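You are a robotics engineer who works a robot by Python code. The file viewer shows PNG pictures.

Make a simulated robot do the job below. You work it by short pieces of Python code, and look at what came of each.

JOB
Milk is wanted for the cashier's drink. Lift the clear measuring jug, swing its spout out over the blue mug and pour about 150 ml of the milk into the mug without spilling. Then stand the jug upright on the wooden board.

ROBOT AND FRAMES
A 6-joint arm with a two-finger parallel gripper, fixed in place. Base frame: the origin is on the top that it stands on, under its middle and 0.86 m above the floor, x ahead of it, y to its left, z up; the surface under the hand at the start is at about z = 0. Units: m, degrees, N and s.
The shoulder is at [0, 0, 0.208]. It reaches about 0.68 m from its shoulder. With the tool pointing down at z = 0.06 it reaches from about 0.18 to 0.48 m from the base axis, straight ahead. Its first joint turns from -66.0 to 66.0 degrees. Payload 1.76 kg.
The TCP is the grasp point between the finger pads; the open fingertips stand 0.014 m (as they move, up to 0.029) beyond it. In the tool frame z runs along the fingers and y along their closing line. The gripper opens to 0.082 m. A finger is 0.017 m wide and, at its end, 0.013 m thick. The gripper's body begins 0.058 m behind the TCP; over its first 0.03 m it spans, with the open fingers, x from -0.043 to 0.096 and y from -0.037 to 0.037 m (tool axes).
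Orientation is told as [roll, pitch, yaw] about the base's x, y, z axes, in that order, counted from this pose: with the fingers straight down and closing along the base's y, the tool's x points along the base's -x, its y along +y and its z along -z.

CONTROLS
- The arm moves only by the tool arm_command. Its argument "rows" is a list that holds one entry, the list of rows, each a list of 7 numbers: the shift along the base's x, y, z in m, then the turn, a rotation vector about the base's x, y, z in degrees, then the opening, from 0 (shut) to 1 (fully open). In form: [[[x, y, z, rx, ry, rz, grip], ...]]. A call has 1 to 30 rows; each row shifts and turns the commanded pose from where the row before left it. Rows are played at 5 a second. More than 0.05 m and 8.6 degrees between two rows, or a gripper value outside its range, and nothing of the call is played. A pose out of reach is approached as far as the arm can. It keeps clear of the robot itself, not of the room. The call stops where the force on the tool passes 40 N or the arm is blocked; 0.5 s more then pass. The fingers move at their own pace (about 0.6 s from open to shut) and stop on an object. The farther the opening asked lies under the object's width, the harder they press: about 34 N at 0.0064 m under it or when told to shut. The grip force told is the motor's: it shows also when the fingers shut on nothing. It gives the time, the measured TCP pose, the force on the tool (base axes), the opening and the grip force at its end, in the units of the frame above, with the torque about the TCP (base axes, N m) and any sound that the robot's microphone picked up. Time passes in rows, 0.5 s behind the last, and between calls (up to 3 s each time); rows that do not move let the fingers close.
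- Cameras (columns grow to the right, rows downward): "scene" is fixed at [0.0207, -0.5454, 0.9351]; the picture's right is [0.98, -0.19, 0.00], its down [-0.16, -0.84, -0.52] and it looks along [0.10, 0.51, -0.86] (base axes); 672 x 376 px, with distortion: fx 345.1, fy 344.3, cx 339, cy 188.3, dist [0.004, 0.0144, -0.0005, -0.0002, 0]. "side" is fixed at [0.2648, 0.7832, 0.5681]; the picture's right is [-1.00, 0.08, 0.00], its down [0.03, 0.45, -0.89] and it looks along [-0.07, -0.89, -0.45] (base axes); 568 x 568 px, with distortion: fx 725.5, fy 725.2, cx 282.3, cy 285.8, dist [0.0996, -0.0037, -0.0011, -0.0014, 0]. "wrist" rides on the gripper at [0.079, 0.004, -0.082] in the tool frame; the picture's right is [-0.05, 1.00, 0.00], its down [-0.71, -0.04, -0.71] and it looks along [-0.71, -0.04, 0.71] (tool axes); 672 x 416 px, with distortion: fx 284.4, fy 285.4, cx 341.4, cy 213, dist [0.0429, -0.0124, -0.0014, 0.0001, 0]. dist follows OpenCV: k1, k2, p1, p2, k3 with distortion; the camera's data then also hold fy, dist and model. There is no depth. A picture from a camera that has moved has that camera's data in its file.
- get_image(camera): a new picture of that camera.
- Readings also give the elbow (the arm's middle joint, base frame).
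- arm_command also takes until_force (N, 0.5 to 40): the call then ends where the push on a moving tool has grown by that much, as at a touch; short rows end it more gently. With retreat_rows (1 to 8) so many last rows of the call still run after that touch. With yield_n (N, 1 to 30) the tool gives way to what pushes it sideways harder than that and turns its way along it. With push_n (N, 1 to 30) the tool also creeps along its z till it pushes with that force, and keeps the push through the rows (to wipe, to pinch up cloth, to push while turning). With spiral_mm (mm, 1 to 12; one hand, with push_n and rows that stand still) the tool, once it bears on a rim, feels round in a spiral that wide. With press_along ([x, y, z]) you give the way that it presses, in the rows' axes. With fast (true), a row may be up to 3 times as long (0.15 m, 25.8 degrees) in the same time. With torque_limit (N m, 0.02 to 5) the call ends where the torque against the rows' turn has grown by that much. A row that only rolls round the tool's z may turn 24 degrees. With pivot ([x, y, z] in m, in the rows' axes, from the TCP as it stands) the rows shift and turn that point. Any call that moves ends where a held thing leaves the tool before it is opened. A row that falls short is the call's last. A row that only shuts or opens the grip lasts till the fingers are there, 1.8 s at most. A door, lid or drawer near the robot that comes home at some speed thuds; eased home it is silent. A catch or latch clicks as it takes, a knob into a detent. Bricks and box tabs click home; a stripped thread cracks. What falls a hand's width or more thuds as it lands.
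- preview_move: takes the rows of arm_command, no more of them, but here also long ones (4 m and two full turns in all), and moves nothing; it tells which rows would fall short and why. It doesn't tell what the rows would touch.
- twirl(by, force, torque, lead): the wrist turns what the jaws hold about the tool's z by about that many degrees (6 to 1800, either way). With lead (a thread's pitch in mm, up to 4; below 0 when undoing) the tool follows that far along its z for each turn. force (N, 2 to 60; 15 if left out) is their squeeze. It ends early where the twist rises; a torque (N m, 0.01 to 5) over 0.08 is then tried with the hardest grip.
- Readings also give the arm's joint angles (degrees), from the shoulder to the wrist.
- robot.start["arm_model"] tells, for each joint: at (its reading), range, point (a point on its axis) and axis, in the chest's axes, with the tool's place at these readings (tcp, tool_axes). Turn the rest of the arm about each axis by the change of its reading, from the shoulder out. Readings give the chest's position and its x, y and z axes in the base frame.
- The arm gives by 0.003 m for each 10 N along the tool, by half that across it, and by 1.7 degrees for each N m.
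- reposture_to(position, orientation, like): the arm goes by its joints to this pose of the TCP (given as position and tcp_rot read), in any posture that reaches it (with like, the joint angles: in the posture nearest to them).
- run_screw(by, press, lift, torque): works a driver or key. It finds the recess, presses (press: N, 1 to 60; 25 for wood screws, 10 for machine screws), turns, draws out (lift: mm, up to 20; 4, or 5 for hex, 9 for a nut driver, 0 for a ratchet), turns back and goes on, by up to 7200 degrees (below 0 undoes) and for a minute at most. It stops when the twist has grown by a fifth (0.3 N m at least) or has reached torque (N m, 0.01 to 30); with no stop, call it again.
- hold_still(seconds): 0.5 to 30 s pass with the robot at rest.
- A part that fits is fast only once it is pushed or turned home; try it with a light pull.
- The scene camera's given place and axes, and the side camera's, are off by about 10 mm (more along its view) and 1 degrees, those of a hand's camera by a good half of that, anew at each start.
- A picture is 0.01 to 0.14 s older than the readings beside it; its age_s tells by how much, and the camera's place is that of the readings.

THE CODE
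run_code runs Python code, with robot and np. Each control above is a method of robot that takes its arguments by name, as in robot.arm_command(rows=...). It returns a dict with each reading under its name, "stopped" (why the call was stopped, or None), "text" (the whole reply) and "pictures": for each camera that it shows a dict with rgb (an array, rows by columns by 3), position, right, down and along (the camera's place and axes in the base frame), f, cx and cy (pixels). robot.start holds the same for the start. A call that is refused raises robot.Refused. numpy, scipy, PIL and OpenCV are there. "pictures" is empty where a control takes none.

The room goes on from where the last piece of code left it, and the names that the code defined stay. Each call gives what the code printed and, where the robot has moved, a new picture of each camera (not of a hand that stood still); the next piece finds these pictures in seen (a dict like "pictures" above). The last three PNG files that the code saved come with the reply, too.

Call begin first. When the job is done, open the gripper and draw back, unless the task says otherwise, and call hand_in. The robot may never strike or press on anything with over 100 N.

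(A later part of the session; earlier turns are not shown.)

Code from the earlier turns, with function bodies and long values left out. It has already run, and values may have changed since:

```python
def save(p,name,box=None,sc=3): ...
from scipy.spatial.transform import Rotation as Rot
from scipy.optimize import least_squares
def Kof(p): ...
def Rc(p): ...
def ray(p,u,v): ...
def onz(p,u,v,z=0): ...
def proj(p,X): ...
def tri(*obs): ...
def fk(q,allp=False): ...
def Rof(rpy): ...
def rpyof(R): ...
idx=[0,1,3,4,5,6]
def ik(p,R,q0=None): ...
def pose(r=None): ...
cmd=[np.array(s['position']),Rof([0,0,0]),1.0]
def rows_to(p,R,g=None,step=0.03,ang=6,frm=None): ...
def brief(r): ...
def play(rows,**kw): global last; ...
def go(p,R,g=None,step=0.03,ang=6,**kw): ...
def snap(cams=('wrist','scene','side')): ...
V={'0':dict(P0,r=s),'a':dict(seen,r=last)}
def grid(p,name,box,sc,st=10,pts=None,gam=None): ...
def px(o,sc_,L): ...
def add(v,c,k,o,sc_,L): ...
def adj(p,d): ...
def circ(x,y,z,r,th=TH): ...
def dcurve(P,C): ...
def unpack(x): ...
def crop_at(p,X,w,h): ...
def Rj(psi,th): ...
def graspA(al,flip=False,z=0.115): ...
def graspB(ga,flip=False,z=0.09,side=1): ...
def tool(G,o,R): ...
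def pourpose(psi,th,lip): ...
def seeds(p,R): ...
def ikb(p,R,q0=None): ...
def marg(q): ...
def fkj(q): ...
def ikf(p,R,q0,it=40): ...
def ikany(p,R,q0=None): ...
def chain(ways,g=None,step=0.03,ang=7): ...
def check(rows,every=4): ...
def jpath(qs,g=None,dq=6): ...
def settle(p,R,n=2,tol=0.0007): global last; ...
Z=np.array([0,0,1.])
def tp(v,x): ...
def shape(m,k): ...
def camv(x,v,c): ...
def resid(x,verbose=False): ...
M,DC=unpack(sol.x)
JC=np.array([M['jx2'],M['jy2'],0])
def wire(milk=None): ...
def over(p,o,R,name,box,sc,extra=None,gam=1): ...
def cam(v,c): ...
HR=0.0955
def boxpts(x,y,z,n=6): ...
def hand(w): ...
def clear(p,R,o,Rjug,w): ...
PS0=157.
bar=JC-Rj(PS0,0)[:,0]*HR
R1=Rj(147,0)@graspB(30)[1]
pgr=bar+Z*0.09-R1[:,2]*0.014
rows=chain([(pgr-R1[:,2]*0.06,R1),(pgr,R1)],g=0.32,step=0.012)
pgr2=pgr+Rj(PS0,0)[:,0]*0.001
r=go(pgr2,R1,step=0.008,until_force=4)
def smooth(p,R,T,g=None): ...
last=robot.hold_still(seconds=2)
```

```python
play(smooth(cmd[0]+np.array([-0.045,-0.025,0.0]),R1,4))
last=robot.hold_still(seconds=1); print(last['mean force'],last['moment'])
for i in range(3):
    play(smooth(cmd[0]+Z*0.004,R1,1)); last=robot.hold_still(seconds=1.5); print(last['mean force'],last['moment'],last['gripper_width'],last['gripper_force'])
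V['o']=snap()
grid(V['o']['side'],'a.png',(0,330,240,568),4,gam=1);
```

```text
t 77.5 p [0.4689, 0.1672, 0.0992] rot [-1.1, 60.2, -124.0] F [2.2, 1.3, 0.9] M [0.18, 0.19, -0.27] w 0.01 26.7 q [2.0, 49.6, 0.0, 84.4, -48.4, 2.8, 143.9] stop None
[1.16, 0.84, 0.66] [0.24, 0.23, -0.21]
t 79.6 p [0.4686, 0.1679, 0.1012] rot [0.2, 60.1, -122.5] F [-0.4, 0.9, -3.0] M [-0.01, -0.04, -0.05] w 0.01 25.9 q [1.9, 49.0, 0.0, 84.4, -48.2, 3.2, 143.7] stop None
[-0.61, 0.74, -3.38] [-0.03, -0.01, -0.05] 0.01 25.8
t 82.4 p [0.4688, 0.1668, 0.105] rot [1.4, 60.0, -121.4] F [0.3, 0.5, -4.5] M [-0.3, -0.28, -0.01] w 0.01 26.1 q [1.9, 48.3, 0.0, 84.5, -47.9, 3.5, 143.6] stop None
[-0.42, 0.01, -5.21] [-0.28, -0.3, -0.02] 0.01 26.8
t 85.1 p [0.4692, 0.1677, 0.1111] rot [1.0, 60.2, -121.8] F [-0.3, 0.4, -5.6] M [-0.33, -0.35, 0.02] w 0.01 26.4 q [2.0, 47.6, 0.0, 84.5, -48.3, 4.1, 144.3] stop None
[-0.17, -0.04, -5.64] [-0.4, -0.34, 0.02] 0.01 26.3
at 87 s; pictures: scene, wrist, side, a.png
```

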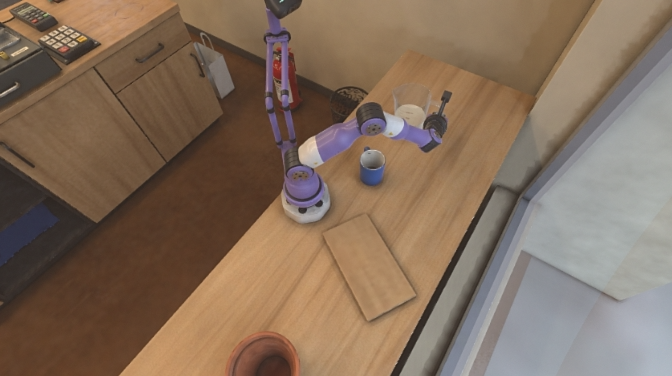

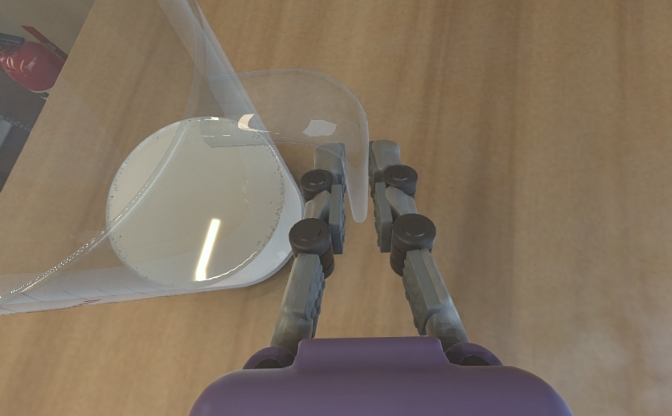

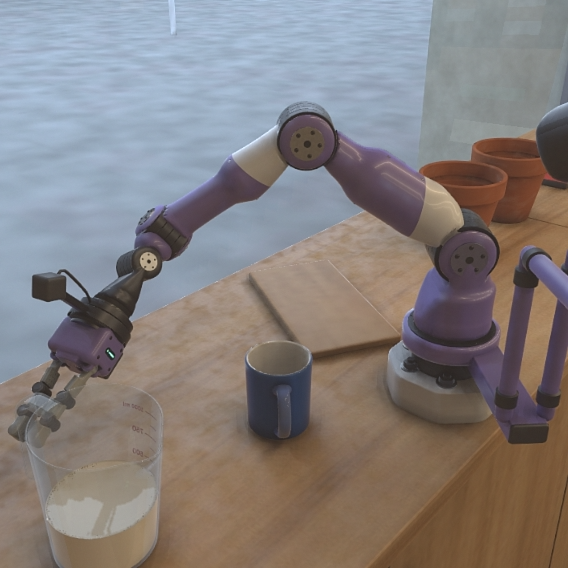

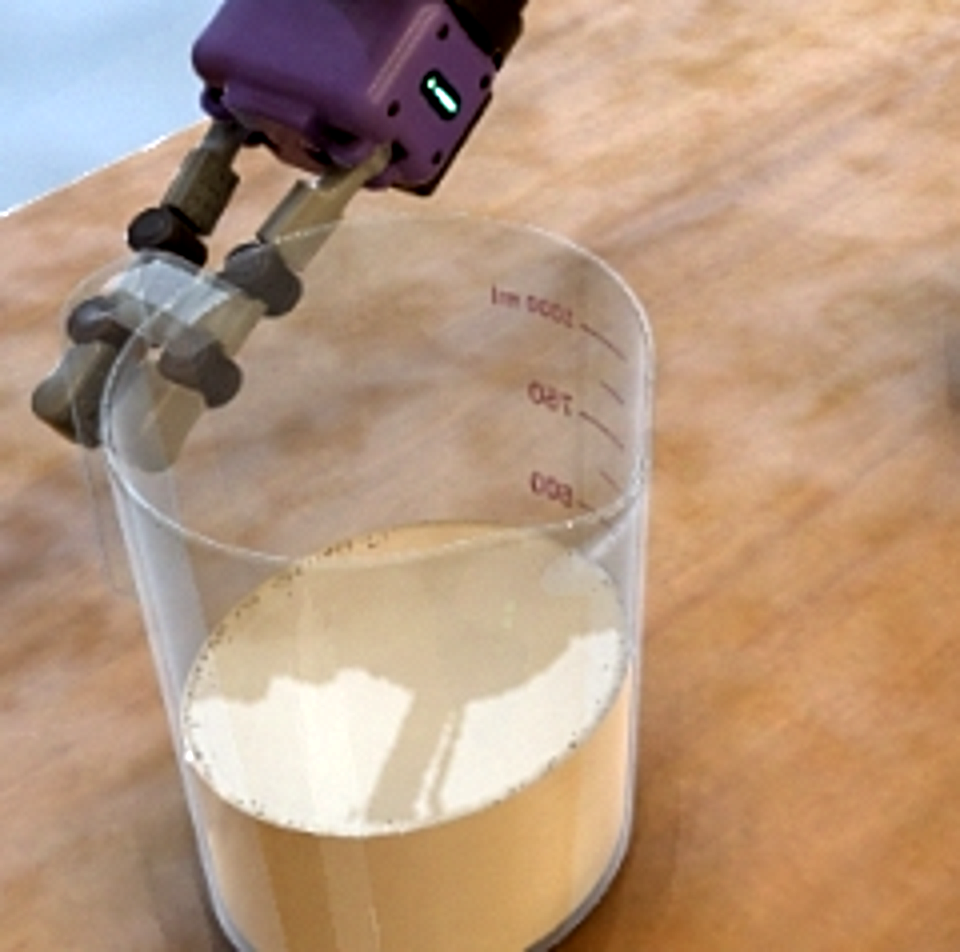

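```python
print(last['text'])
pm,Rm=pose()
def rimc(n=200):
    th=np.linspace(0,2*np.pi,n); bump=0.0130*np.exp(-(((th+np.pi)%(2*np.pi)-np.pi)/0.33)**2)
    return np.c_[(M['rt']+bump)*np.cos(th),(M['rt']+bump)*np.sin(th),np.full(n,M['zt'])]
def safeproj(p,X):
    Xc=(X-np.array(p['position']))@Rc(p).T; ok=(Xc[:,2]>0.01)&(np.hypot(Xc[:,0],Xc[:,1])<1.75*Xc[:,2]); uv=proj(p,X); uv[~ok]=np.nan; return uv
def dc2(P,C):
    A=C[:-1];B=C[1:];ok=np.isfinite(A[:,0])&np.isfinite(B[:,0]);A=A[ok];D=B[ok]-A;out=[]
    for q in P:
        t=np.clip(((q-A)*D).sum(1)/(D*D).sum(1),0,1);E=q-(A+t[:,None]*D);d=np.hypot(*E.T);i=d.argmin()
        out.append(d[i]*np.sign(D[i,0]*E[i,1]-D[i,1]*E[i,0]))
    return np.array(out)
def fitjug(obs,o,R,anchor=None):
    def f(x,verb=False):
        oo=o+x[:3];RR=Rot.from_rotvec(x[3:]).as_matrix()@R;out=[]
        for p,k,P in obs:
            if k=='rim': r=dc2(P,safeproj(p,oo+rimc()@RR.T))
            elif k=='base': r=dc2(P,safeproj(p,oo+circ(0,0,0.002,M['rb']-0.0005)[::3]@RR.T))
            else: r=(P-proj(p,oo+RR@np.array(k))).ravel()
            if verb: print(k,r.round(1))
            out.append(r/0.7)
        if anchor is not None: out.append((oo+RR@anchor[0]-anchor[1])/0.002)
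        out.append(x/np.r_[[.03]*3,[.3]*3]); return np.concatenate(out)
    x=least_squares(f,np.zeros(6),loss='soft_l1',x_scale=0.01).x; f(x,True)
    return o+x[:3],Rot.from_rotvec(x[3:]).as_matrix()@R
Rg_=Rj(143,0); og=pm+Rm[:,2]*0.014-Rg_@np.array([-0.0945,0,0.09])
obs=[(cam('o','side'),'rim',px((0,330),4,[(103,430),(140,327),(270,238),(430,212),(560,240),(650,335),(645,470),(573,524),(300,561),(160,519)])),
     (cam('o','side'),'base',px((0,330),4,[(628,860),(570,935),(218,925)])),
     (cam('o','wrist'),'rim',px((0,0),1,[(45,277),(110,229),(165,165),(188,112),(184,70),(161,10)])),
     (cam('o','wrist'),'base',px((0,0),1,[(275,273),(250,285),(304,210)]))]
oj,Rjj=fitjug(obs,og,Rg_,(np.array([-0.0945,0,0.09]),pm+Rm[:,2]*0.014))
print(oj,Rot.from_matrix(Rjj).as_euler('ZYX',degrees=True))
GH=(Rjj.T@(pm-oj),Rjj.T@Rm); print(GH)
a=over(cam('o','side'),oj,Rjj,'a.png',(0,330,240,568),4);over(cam('o','wrist'),oj,Rjj,'b.png',(0,0,420,330),3);
MUG=np.array([M['mx'],M['my']+0.001,M['mz']+0.001]); LIP=np.array([0.0715,0,0.144])
for psi in range(140,191,10):
    out=[]
    for th,z in [(0,0.19),(30,0.16),(55,0.125),(72,0.118)]:
        q,e=ikany(*tool(GH,*pourpose(psi,th,np.array([MUG[0],MUG[1],z])-Rj(psi,0)[:,0]*0.012))); out.append((q,e))
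    print('psi',psi,[o[0][idx].round(0).astype(int).tolist() for o in out],round(min(marg(o[0]) for o in out)),round(max(o[1] for o in out),1))
res=[]
for t in (-0.06,-0.03,0,0.03,0.06):
    c=np.array([0.14+0.257*t,-0.232-0.966*t,0.012])
    for psi in range(-150,0,10):
        q,e=ikany(*tool(GH,c,Rj(psi,0)))
        if e<1: res.append((round(marg(q)),t,psi,q[idx].round(0).tolist()))
res.sort(reverse=True); print('  place',*res[:10],sep='\n      ')
```

```text
clock: 86.6
position: [0.4684, 0.1671, 0.1111]
tcp_rot: [0.1, 60.2, -122.4]
contact_force: [0.2, 0.3, -4.1]
mean force: [-0.17, -0.04, -5.64]
moment: [-0.4, -0.34, 0.02]
gripper_width: 0.01
gripper_force: 26.3
joint angles: [2.1, 47.8, 0.0, 84.0, -48.5, 4.3, 144.7]
elbow: [0.1881, -0.0055, 0.3447]
chest position: [0.0004, 0.0002, 0.2092]
chest axes: [[1.0, 0.0, -0.0001], [0.0, 1.0, 0.0], [0.0001, 0.0, 1.0]]
rim [ 0.7  0.6  1.2  0.4 -0.4 -0.7 -0.9 -1.7  0.3  1. ]
base [1.6 0.9 0.3]
rim [ -0.5   0.4   2.1   0.  -13.4 -28.8]
base [ 0.7 -0.1  0.3]
[0.4044 0.2329 0.0083] [141.3446   3.7556   0.1823]
(array([-0.0977,  0.0117,  0.0966]), array([[-0.0028, -0.9921,  0.1252],
       [-0.4912, -0.1077, -0.8643],
       [ 0.871 , -0.0639, -0.4871]]))
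psi 140 [[48, 41, 93, -79, 31, 132], [49, 21, 109, -71, 22, 106], [52, 3, 129, -68, 11, 80], [56, -12, 143, -72, 5, 65]] 4 0.0
psi 150 [[41, 50, 78, -86, 34, 140], [43, 28, 97, -75, 25, 110], [47, 10, 120, -72, 14, 81], [52, -3, 135, -76, 9, 63]] -2 0.0
psi 160 [[35, 60, 57, -96, 36, 153], [37, 36, 85, -81, 29, 115], [41, 18, 111, -76, 18, 82], [47, 5, 127, -80, 12, 63]] -12 0.0
psi 170 [[29, 73, 29, -109, 34, 170], [32, 44, 70, -88, 31, 122], [36, 25, 100, -81, 21, 85], [42, 13, 118, -84, 16, 65]] -25 7.9
psi 180 [[23, 70, 38, -110, 39, 165], [26, 55, 49, -99, 32, 134], [31, 31, 90, -87, 25, 89], [38, 20, 108, -89, 19, 67]] -26 35.5
psi 190 [[18, 71, 36, -115, 41, 167], [20, 72, 13, -113, 28, 154], [26, 38, 78, -94, 27, 94], [33, 26, 98, -95, 22, 71]] -31 58.8
  place
      (19, -0.06, -70, [-11.0, 30.0, 126.0, 65.0, 74.0, -68.0])
      (16, 0, -60, [-3.0, 29.0, 131.0, 68.0, 57.0, -79.0])
      (14, 0.06, -50, [9.0, 28.0, 133.0, 67.0, 37.0, -88.0])
      (13, 0.03, -60, [4.0, 31.0, 126.0, 71.0, 52.0, -86.0])
      (13, -0.03, -60, [-10.0, 27.0, 134.0, 64.0, 62.0, -71.0])
      (13, -0.03, -70, [-5.0, 33.0, 123.0, 71.0, 68.0, -78.0])
      (11, 0.06, -60, [10.0, 34.0, 121.0, 73.0, 47.0, -92.0])
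      (11, -0.06, -60, [-17.0, 25.0, 136.0, 58.0, 68.0, -63.0])
      (9, 0.03, -50, [1.0, 25.0, 138.0, 65.0, 43.0, -82.0])
      (8, 0, -70, [1.0, 36.0, 119.0, 76.0, 64.0, -86.0])
at 87 s; pictures: a.png, b.png
```

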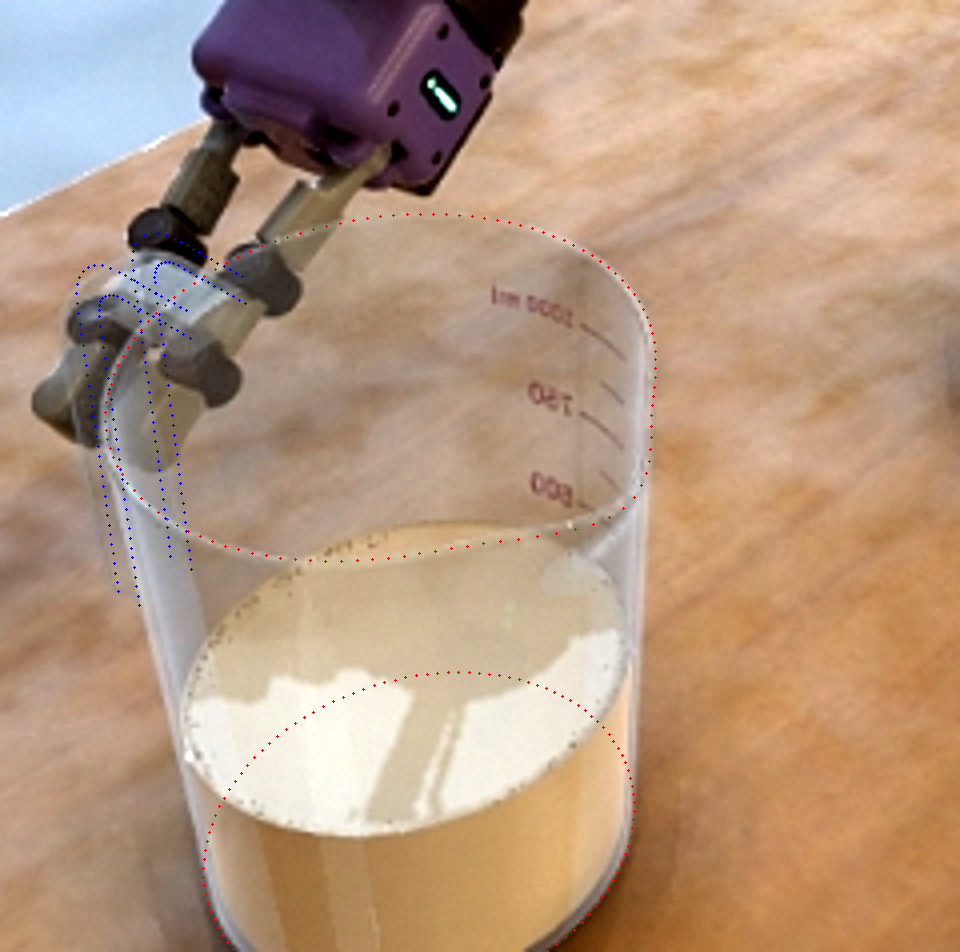

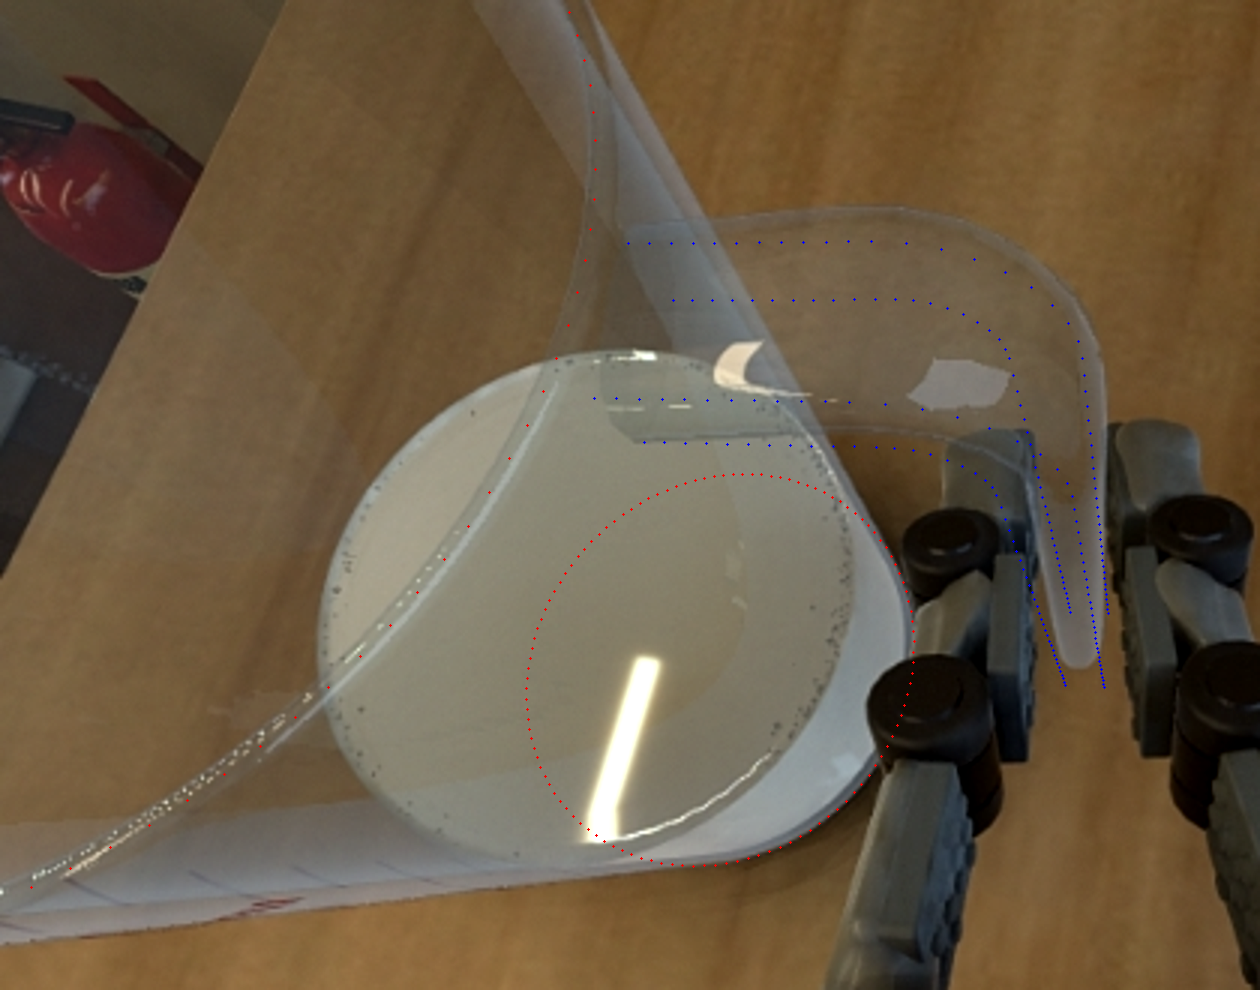

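```python
for ga,gz,bk in ((50,0.085,0.006),(52,0.085,0.008),(55,0.085,0.010),(55,0.09,0.006)):
    Gt=graspB(ga,z=gz); Gt=(np.array([-0.0945,0,gz])-Gt[1][:,2]*bk,Gt[1])
    o=np.array([0.38,0.19,0]); p,R=tool(Gt,o,Rj(148,0))
    print(ga,gz,bk,ikany(p,R)[0][idx].round(0),clear(p,R,o,Rj(148,0),0.026))
    for psi in range(160,201,10):
        out=[]
        for th,z in [(0,0.19),(30,0.16),(55,0.125),(72,0.118)]:
            q,e=ikany(*tool(Gt,*pourpose(psi,th,np.array([MUG[0],MUG[1],z])-Rj(psi,0)[:,0]*0.012))); out.append((q,e))
        print('    psi',psi,[o[0][idx].round(0).astype(int).tolist() for o in out],round(min(marg(o[0]) for o in out)),round(max(o[1] for o in out),1))
play(smooth(cmd[0]+Z*0.012,cmd[1],1.6))
Rz=lambda a:Rot.from_euler('z',a,degrees=True).as_matrix()
tgt=np.array([0.38,0.19,0])+Rz(7)@(pm-oj); tgt[2]=cmd[0][2]
play(smooth(tgt,Rz(7)@cmd[1],4))
last=robot.hold_still(seconds=15); print(last['text']); W0=last['mean force']
```

```text
50 0.085 0.006 [  0.  45.  80. -37.  26. 148.] {'fi': (8, 10), 'fo': (49, 8), 'body': (8, 20), 'box': (37, 48), 'cam': (34, 37)}
    psi 160 [[28, 38, 83, -64, 45, 135], [28, 15, 106, -49, 24, 106], [31, -2, 130, -49, 2, 83], [36, -13, 145, -57, -10, 67]] 2 0.0
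    psi 170 [[23, 45, 70, -72, 49, 141], [24, 21, 99, -55, 28, 106], [29, 5, 124, -55, 6, 80], [36, -5, 139, -64, -5, 62]] 8 0.0
    psi 180 [[18, 55, 52, -86, 52, 152], [20, 26, 91, -60, 32, 106], [27, 10, 117, -60, 10, 78], [35, 2, 133, -71, 0, 59]] -2 0.0
    psi 190 [[13, 66, 31, -102, 52, 168], [16, 32, 83, -66, 36, 108], [24, 16, 111, -66, 15, 77], [32, 8, 126, -76, 5, 58]] -18 6.6
    psi 200 [[8, 62, 41, -101, 56, 159], [12, 37, 75, -74, 39, 110], [20, 20, 104, -72, 19, 77], [29, 14, 119, -81, 10, 58]] -17 24.9
52 0.085 0.008 [ -1.  45.  78. -36.  29. 148.] {'fi': (8, 10), 'fo': (49, 8), 'body': (8, 21), 'box': (37, 48), 'cam': (36, 38)}
    psi 160 [[27, 37, 82, -62, 46, 135], [27, 14, 107, -47, 25, 106], [29, -4, 131, -46, 2, 84], [35, -16, 146, -53, -11, 69]] 1 0.0
    psi 170 [[22, 44, 70, -71, 50, 141], [23, 19, 99, -52, 29, 106], [28, 2, 125, -52, 6, 81], [35, -8, 141, -62, -6, 63]] 6 0.0
    psi 180 [[17, 54, 53, -85, 54, 152], [20, 25, 92, -58, 33, 106], [26, 8, 119, -58, 10, 79], [34, -1, 135, -69, -1, 59]] -1 0.0
    psi 190 [[12, 64, 32, -101, 54, 167], [16, 30, 84, -64, 36, 107], [23, 13, 112, -64, 14, 77], [32, 6, 128, -74, 4, 58]] -17 6.5
    psi 200 [[7, 71, 19, -115, 54, 178], [12, 35, 77, -71, 39, 109], [20, 18, 106, -69, 19, 77], [30, 12, 121, -80, 10, 58]] -31 25.8
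55 0.085 0.01 [ -2.  45.  76. -35.  33. 149.] {'fi': (8, 10), 'fo': (49, 8), 'body': (9, 21), 'box': (36, 47), 'cam': (37, 39)}
    psi 160 [[26, 36, 82, -60, 49, 135], [25, 12, 107, -43, 27, 107], [27, -7, 132, -40, 2, 87], [31, -20, 148, -47, -12, 73]] -1 0.0
    psi 170 [[21, 43, 70, -68, 53, 140], [22, 17, 101, -48, 30, 106], [26, -1, 127, -48, 5, 82], [34, -11, 143, -58, -8, 65]] 4 0.0
    psi 180 [[16, 52, 54, -83, 56, 152], [18, 22, 94, -54, 33, 105], [25, 5, 121, -54, 9, 79], [33, -4, 137, -65, -2, 61]] 1 0.0
    psi 190 [[11, 62, 34, -100, 57, 167], [15, 27, 87, -60, 37, 106], [22, 10, 115, -60, 14, 77], [32, 2, 131, -72, 3, 58]] -16 6.1
    psi 200 [[7, 67, 25, -112, 58, 175], [11, 31, 80, -66, 40, 107], [20, 15, 109, -66, 18, 76], [30, 8, 124, -77, 8, 57]] -28 24.3
55 0.09 0.006 [ -2.  45.  76. -35.  33. 150.] {'fi': (7, 7), 'fo': (49, 8), 'body': (10, 21), 'box': (35, 45), 'cam': (39, 41)}
    psi 160 [[25, 36, 82, -60, 49, 136], [25, 11, 108, -43, 27, 107], [26, -7, 132, -40, 2, 87], [30, -20, 148, -46, -12, 74]] -1 0.0
    psi 170 [[21, 43, 70, -69, 53, 141], [21, 17, 101, -48, 30, 106], [26, -1, 127, -47, 5, 83], [33, -12, 143, -57, -8, 66]] 4 0.0
    psi 180 [[16, 52, 54, -83, 56, 152], [18, 22, 94, -54, 33, 105], [24, 4, 121, -54, 9, 80], [33, -5, 138, -65, -3, 61]] 1 0.0
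    psi 190 [[11, 62, 34, -100, 57, 167], [14, 26, 87, -60, 37, 106], [22, 9, 116, -60, 13, 78], [32, 2, 131, -71, 3, 58]] -16 6.0
    psi 200 [[6, 68, 24, -112, 58, 176], [11, 31, 80, -66, 40, 107], [20, 14, 110, -66, 18, 77], [30, 8, 125, -77, 8, 57]] -28 24.5
t 88.7 p [0.4689, 0.1679, 0.1224] rot [0.2, 60.2, -122.4] F [0.1, -0.1, -5.6] M [-0.38, -0.35, 0.02] w 0.01 26.3 q [2.1, 45.9, 0.0, 84.4, -48.6, 5.4, 145.9] stop None
t 92.8 p [0.4526, 0.132, 0.1221] rot [-0.1, 60.0, -115.6] F [-0.3, -0.6, -6.6] M [-0.32, -0.42, 0.0] w 0.0102 26.8 q [9.8, 48.3, 0.0, 81.2, -59.2, 13.6, 141.0] stop None
clock: 107.8
position: [0.4527, 0.132, 0.1219]
tcp_rot: [0.0, 60.2, -115.6]
contact_force: [0.2, 0.1, -5.4]
mean force: [0.01, 0.0, -5.53]
moment: [-0.3, -0.39, 0.01]
gripper_width: 0.0102
gripper_force: 27.1
joint angles: [9.8, 48.2, 0.0, 81.3, -59.1, 13.5, 141.0]
elbow: [0.1889, -0.0343, 0.3443]
chest position: [0.0004, 0.0002, 0.2092]
chest axes: [[1.0, 0.0, -0.0001], [0.0, 1.0, 0.0], [0.0001, 0.0, 1.0]]
at 108 s; pictures: scene, wrist, side
```

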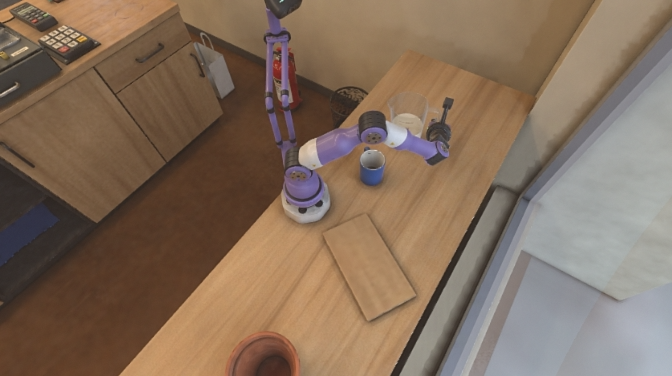

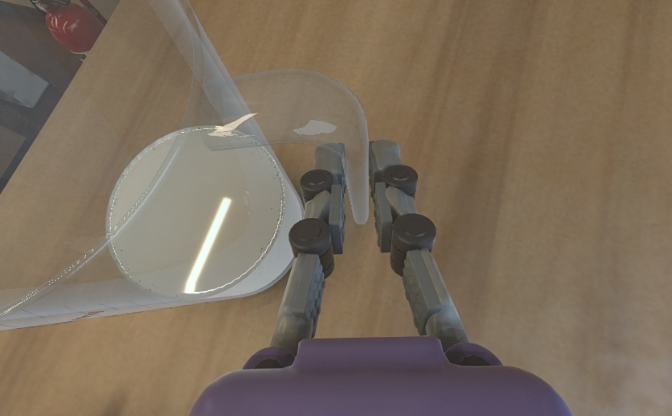

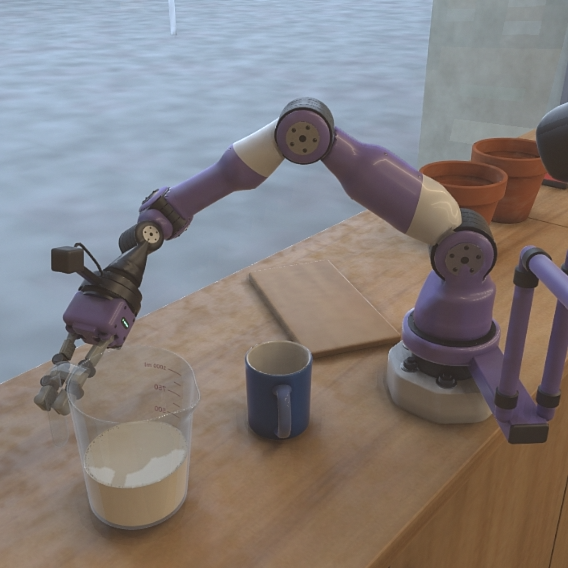

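```python
play(smooth(cmd[0]-Z*0.012,cmd[1],1.6))
for i in range(8):
    play(smooth(cmd[0]-Z*0.0025,cmd[1],0.6)); last=robot.hold_still(seconds=1); print('   ',last['mean force'],last['moment'])
    if last['mean force'][2]>-1.2: break
```

```text
t 109.8 p [0.4523, 0.1317, 0.1119] rot [0.0, 60.2, -115.6] F [1.0, 0.0, -5.8] M [-0.29, -0.37, 0.05] w 0.0102 27.0 q [9.8, 49.9, 0.0, 81.5, -58.7, 12.5, 139.4] stop None
t 110.7 p [0.4518, 0.1316, 0.1082] rot [0.0, 60.2, -115.7] F [0.2, -0.7, -5.7] M [-0.31, -0.44, -0.01] w 0.0102 27.0 q [9.8, 50.3, 0.0, 81.6, -58.7, 12.3, 138.9] stop None
    [-0.07, -0.07, -5.57] [-0.34, -0.41, 0.02]
t 112.5 p [0.4523, 0.1326, 0.1068] rot [-0.5, 60.3, -116.0] F [-0.1, -0.8, -4.5] M [-0.23, -0.33, -0.02] w 0.0102 26.5 q [9.8, 50.6, 0.0, 81.5, -58.8, 12.1, 138.9] stop None
    [0.39, -0.17, -4.39] [-0.23, -0.34, -0.04]
t 114.3 p [0.4515, 0.1302, 0.1034] rot [-1.0, 60.5, -116.4] F [0.4, -0.8, -2.0] M [-0.08, -0.22, 0.04] w 0.0102 25.8 q [10.0, 51.2, 0.0, 81.1, -59.1, 12.2, 139.0] stop None
    [0.17, -0.4, -2.63] [-0.06, -0.2, 0.01]
t 116.1 p [0.4511, 0.1308, 0.102] rot [-1.5, 60.5, -117.1] F [1.5, -0.3, -1.1] M [0.09, -0.12, -0.05] w 0.0102 25.8 q [10.0, 51.5, 0.0, 81.3, -59.2, 11.9, 138.8] stop None
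    [1.07, -0.83, -1.18] [0.04, -0.07, -0.04]
at 117 s; pictures: scene, wrist, side
```

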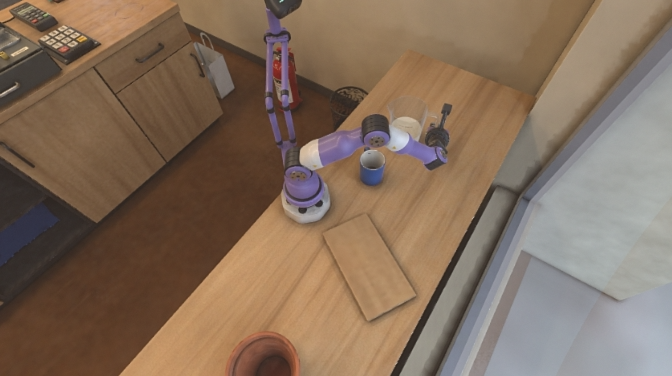

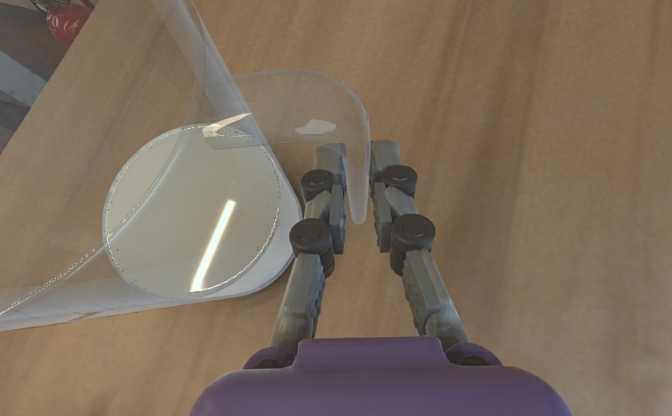

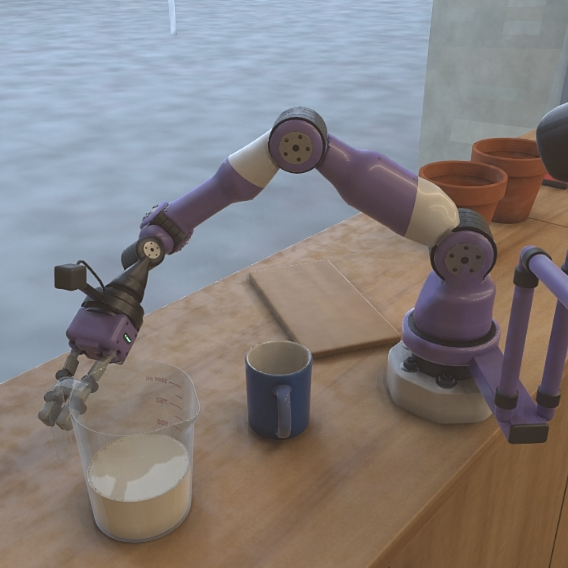

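```python
play(smooth(cmd[0]-Z*0.001,cmd[1],0.4))
play([[0,0,0,0,0,0,g] for g in (0.06,0.11,0.16,0.22,0.32)])
r=go(cmd[0]-cmd[1][:,2]*0.06,cmd[1],step=0.008,until_force=4)
last=robot.hold_still(seconds=3); V['p']=snap(); print(last['text'])
grid(V['p']['side'],'a.png',(40,340,220,560),6,gam=1);grid(V['p']['wrist'],'b.png',(0,0,420,330),3,gam=1);
```

```text
t 117.6 p [0.4522, 0.1297, 0.1011] rot [-1.9, 60.7, -117.3] F [1.5, -0.7, -0.2] M [0.13, -0.04, 0.02] w 0.0102 25.0 q [10.1, 51.8, 0.0, 81.0, -59.3, 12.0, 138.9] stop None
t 120.0 p [0.4521, 0.1297, 0.1015] rot [-2.2, 60.6, -117.4] F [0.6, -0.2, -1.0] M [0.01, 0.01, 0.01] w 0.026 0.0 q [10.1, 51.8, 0.0, 80.9, -59.4, 12.1, 139.1] stop None
t 122.8 p [0.43, 0.0846, 0.1306] rot [-0.1, 60.3, -115.7] F [0.0, -0.1, -0.3] M [-0.04, 0.0, -0.01] w 0.026 0.0 q [18.1, 44.4, 0.0, 87.4, -64.3, 17.1, 136.3] stop None
clock: 125.8
position: [0.4302, 0.0849, 0.1304]
tcp_rot: [-0.2, 60.3, -115.7]
contact_force: [-0.1, 0.0, -0.1]
mean force: [0.19, -0.01, -0.03]
moment: [-0.01, -0.02, 0.02]
gripper_width: 0.026
gripper_force: 0.0
joint angles: [18.0, 44.5, 0.0, 87.3, -64.3, 17.1, 136.3]
elbow: [0.1672, -0.0549, 0.3548]
chest position: [0.0004, 0.0002, 0.2092]
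chest axes: [[1.0, 0.0, 0.0], [0.0, 1.0, 0.0], [0.0, 0.0, 1.0]]
at 126 s; pictures: scene, wrist, side, a.png, b.png
```

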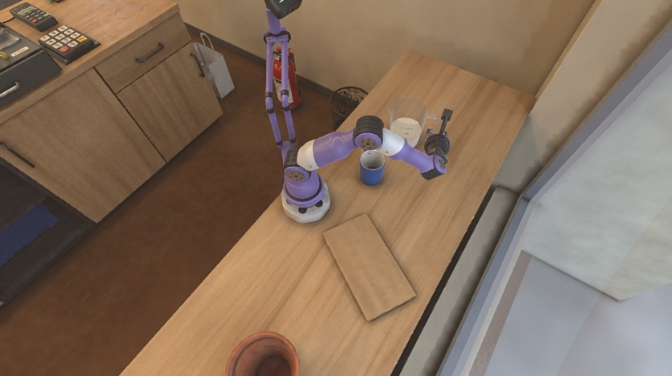

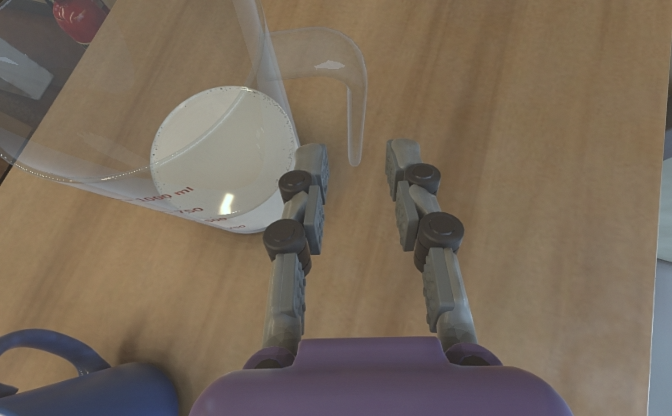

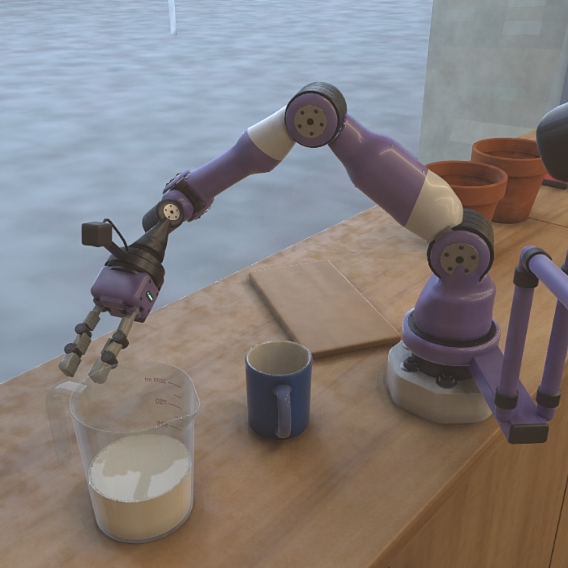

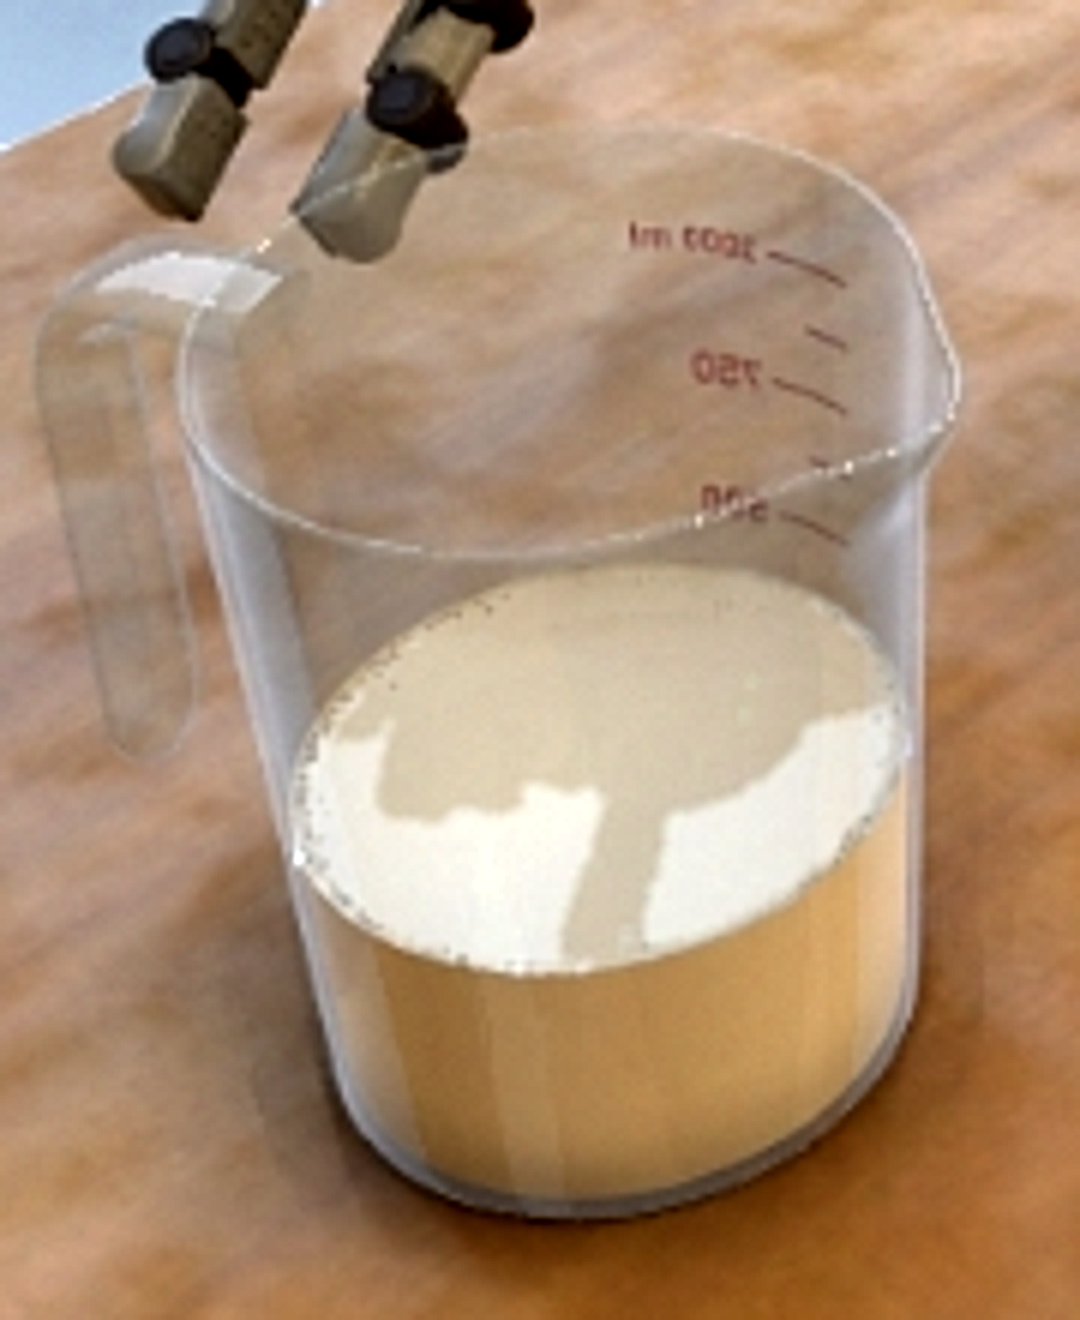

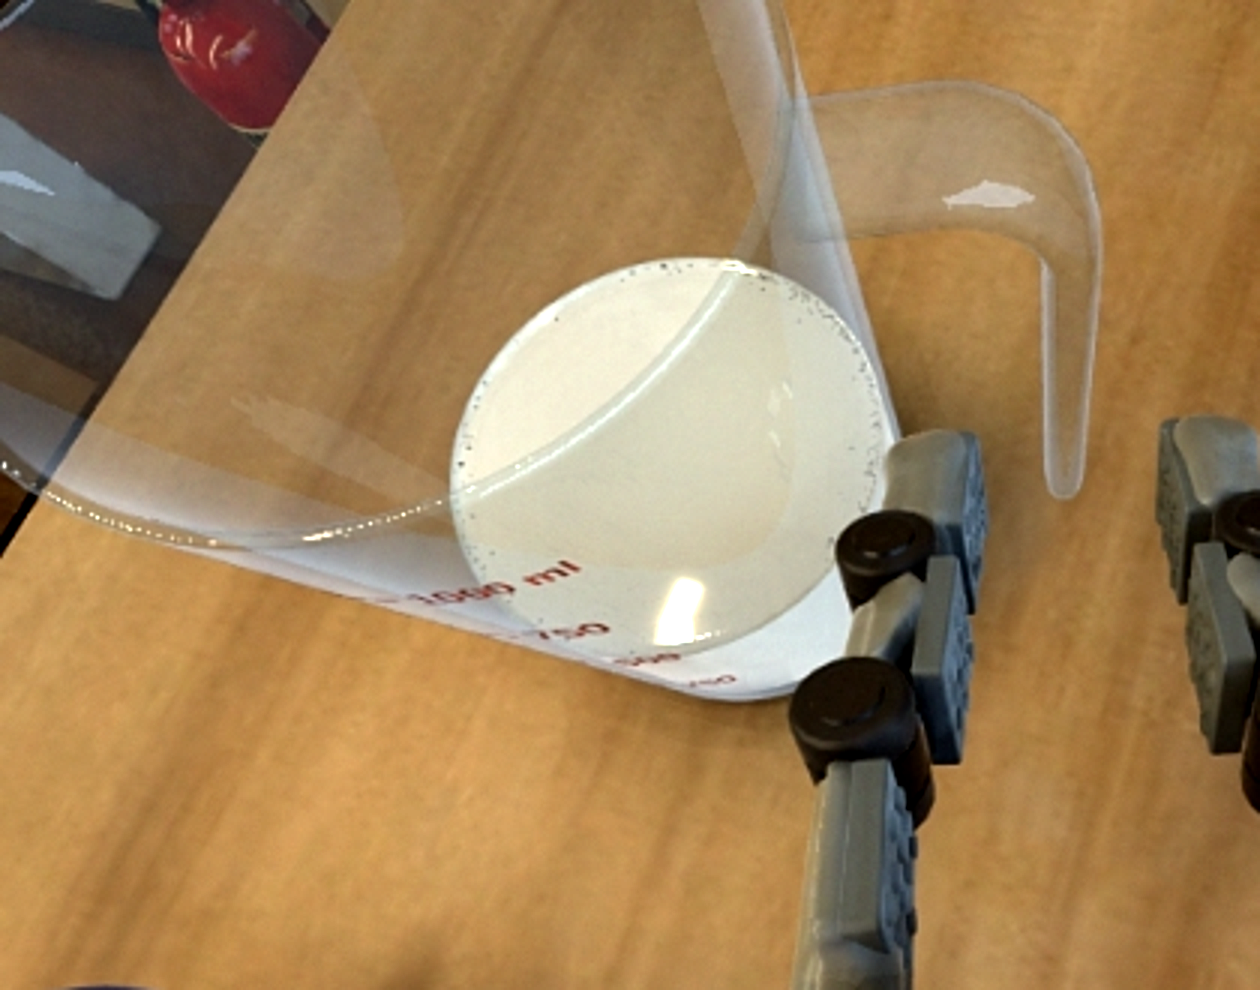

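```python
cs,cw=cam('p','side'),cam('p','wrist')
obs=[(cs,'rim',px((40,340),6,[(184,390),(215,300),(263,245),(340,190),(500,137),(640,124),(780,152),(880,215),(925,310),(957,385),(940,428),(850,467),(698,521),(480,557),(340,537),(235,487)])),
     (cs,'base',px((40,340),6,[(345,1120),(430,1185),(570,1217),(720,1185),(850,1105),(912,1020)])),
     (cw,'rim',px((0,0),3,[(8,467),(100,525),(220,546),(350,528),(520,468),(640,385),(735,265)])),
     (cw,'base',px((0,0),3,[(730,701),(780,695)]))]
oj,Rjj=fitjug(obs,np.array([0.38,0.19,0]),Rj(150,0)); print(oj,Rot.from_matrix(Rjj).as_euler('ZYX',degrees=True))
JC=np.array([oj[0],oj[1],0]); PS0=Rot.from_matrix(Rjj).as_euler('ZYX',degrees=True)[0]
def oncone(p,u,v,o,R,far=True,dr=0):
    a,d=ray(p,u,v); a=R.T@(a-o); d=R.T@d; t=np.linspace(0.02,1.3,26000); X=a+t[:,None]*d
    f=np.hypot(X[:,0],X[:,1])-(M['rb']+dr+(M['rt']-M['rb'])*X[:,2]/M['zt']); i=np.where(np.diff(np.sign(f))!=0)[0]
    return X[i[-1] if far else i[0]]
for nm,uv in [('1000',(770,254)),('875',(808,331)),('750',(775,380)),('500',(782,515)),('milk',(750,570)),('milk',(640,562))]:
    print(nm,oncone(cs,*px((40,340),6,[uv])[0],oj,Rjj,True,-0.001))
for nm,uv in [('milk near',(560,976)),('milk near',(700,940)),('milk bottom',(570,1198))]: print(nm,oncone(cs,*px((40,340),6,[uv])[0],oj,Rjj,False,-0.002))
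over(cs,oj,Rjj,'a.png',(40,340,220,560),5);over(cw,JC,Rj(PS0,0),'b.png',(0,0,420,330),3);
```

```text
rim [-1.3 -1.6 -1.  -0.1  0.   0.3 -0.6 -1.3 -1.3 -0.2 -0.9 -1.8  0.3  0.5 -0.  -0.2]
base [ 0.5 -0.8 -0.3 -0.8 -0.4  0.8]
rim [-0.7  1.8  1.5 -1.1 -0.5  0.2  0. ]
base [-0.2 -0.3]
[0.3723 0.1859 0.0007] [151.6655  -0.018    0.003 ]
1000 [0.0025 0.0567 0.1233]
875 [0.0103 0.055  0.1103]
750 [0.0024 0.0552 0.0974]
500 [0.0027 0.0536 0.069 ]
milk [-0.0046  0.0527  0.055 ]
milk [-0.0243  0.047   0.0546]
milk near [ 0.0238 -0.0462  0.0555]
milk near [ 0.041  -0.0321  0.0573]
milk bottom [ 0.02   -0.045   0.0053]
at 126 s; pictures: a.png, b.png
```

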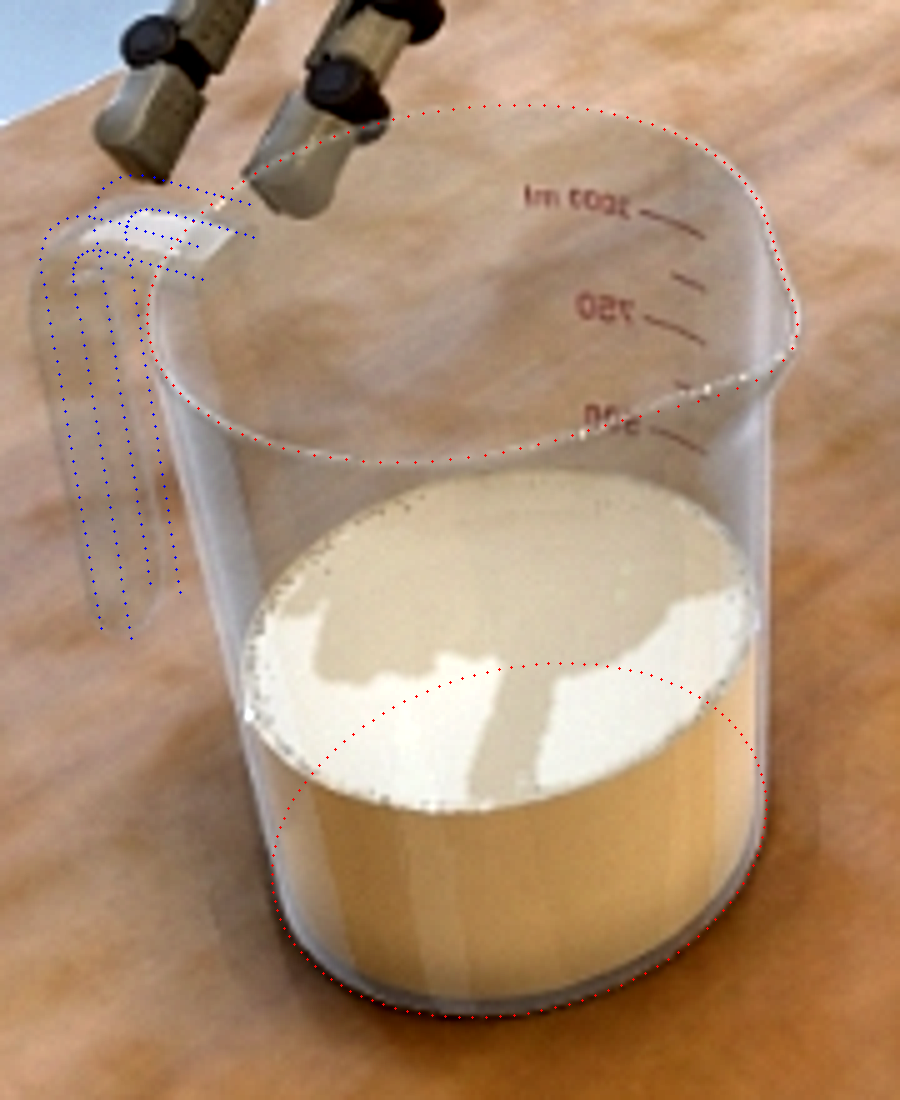

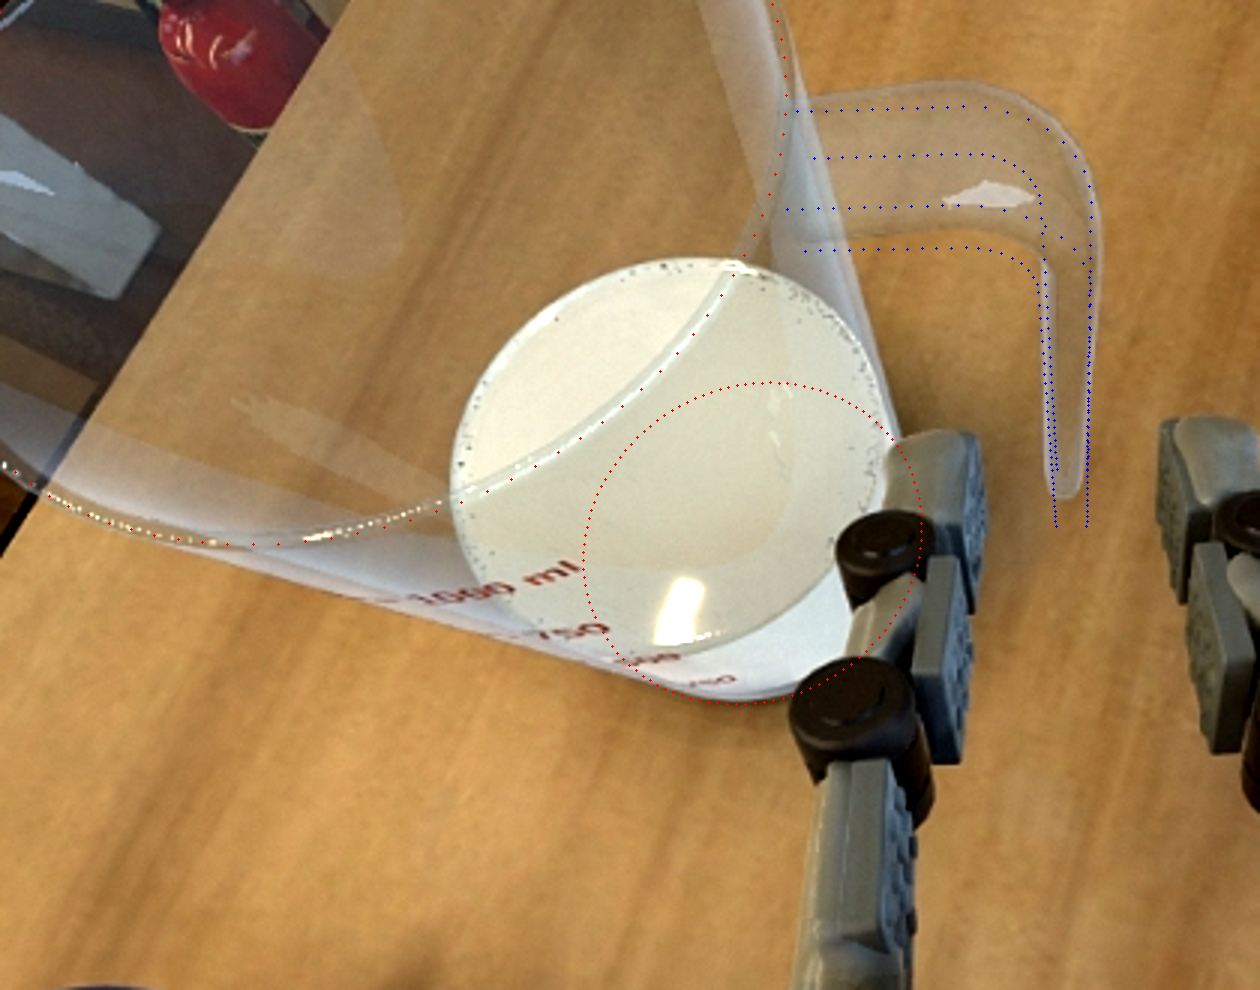

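```python
PS0=153.5
Gt=graspB(52,z=0.085); Gt=(np.array([-0.0947,0,0.085])-Gt[1][:,2]*0.006,Gt[1])
pg,Rg=tool(Gt,JC,Rj(PS0,0))
pa=pg-Rg[:,2]*0.055
rows=chain([(pa,Rg)],step=0.008,ang=3); check(rows,3)
p,R=cmd[0].copy(),cmd[1].copy()
for r_ in rows[::1]:
    p=p+r_[:3];R=Rot.from_rotvec(r_[3:6],degrees=True).as_matrix()@R; print(clear(p,R,JC,Rj(PS0,0),0.026))
for b in (0.04,0.03,0.02,0.01,0): print(b,clear(pg-Rg[:,2]*b,Rg,JC,Rj(PS0,0),0.026))
play(rows,until_force=4); settle(pa,Rg,1); last=robot.hold_still(seconds=0.6); V['q']=snap()
over(cam('q','wrist'),JC,Rj(PS0,0),'b.png',(100,0,520,330),3);
```

```text
0 [0.43  0.089 0.13 ] [ 16.  43.  88. -61.  19. 137.] 0.0
3 [0.435 0.098 0.132] [ 12.  40.  85. -54.  25. 142.] 0.0
6 [0.439 0.107 0.133] [  7.  39.  80. -48.  34. 147.] 0.0
7 [0.44  0.11  0.133] [  5.  39.  78. -46.  37. 148.] 0.0
min margin 22.961376210797305
{'fi': (14, 24), 'fo': (53, 24), 'body': (68, 101), 'box': (84, 113), 'cam': (86, 105)}
{'fi': (13, 22), 'fo': (53, 22), 'body': (65, 96), 'box': (81, 109), 'cam': (84, 101)}
{'fi': (12, 20), 'fo': (52, 19), 'body': (62, 92), 'box': (77, 105), 'cam': (82, 97)}
{'fi': (11, 17), 'fo': (51, 16), 'body': (59, 88), 'box': (74, 101), 'cam': (81, 93)}
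{'fi': (10, 15), 'fo': (51, 14), 'body': (57, 84), 'box': (71, 97), 'cam': (80, 90)}
{'fi': (9, 13), 'fo': (51, 12), 'body': (55, 80), 'box': (68, 93), 'cam': (79, 87)}
{'fi': (9, 11), 'fo': (50, 10), 'body': (53, 77), 'box': (65, 89), 'cam': (78, 85)}
{'fi': (8, 10), 'fo': (50, 9), 'body': (51, 74), 'box': (62, 86), 'cam': (77, 82)}
0.04 {'fi': (8, 10), 'fo': (50, 8), 'body': (38, 59), 'box': (52, 73), 'cam': (65, 69)}
0.03 {'fi': (8, 10), 'fo': (50, 8), 'body': (29, 49), 'box': (47, 66), 'cam': (57, 60)}
0.02 {'fi': (8, 10), 'fo': (50, 8), 'body': (21, 39), 'box': (43, 59), 'cam': (49, 52)}
0.01 {'fi': (8, 10), 'fo': (50, 8), 'body': (14, 29), 'box': (40, 53), 'cam': (41, 45)}
0 {'fi': (8, 10), 'fo': (49, 8), 'body': (8, 19), 'box': (37, 47), 'cam': (34, 37)}
t 127.8 p [0.4406, 0.1089, 0.1342] rot [0.0, 38.3, -116.4] F [-0.1, 0.0, 0.2] M [0.02, 0.0, 0.03] w 0.026 0.0 q [5.3, 39.6, 0.0, 77.1, -46.4, 37.0, 148.3] stop None
t 128.3 p [0.4403, 0.1104, 0.133] rot [0.2, 37.9, -116.3] F [-0.2, -0.4, 0.2] M [0.0, 0.01, -0.02] w 0.026 0.0 q [5.0, 39.4, 0.0, 77.6, -45.7, 37.0, 147.9] stop None
at 129 s; pictures: scene, wrist, side, b.png
```

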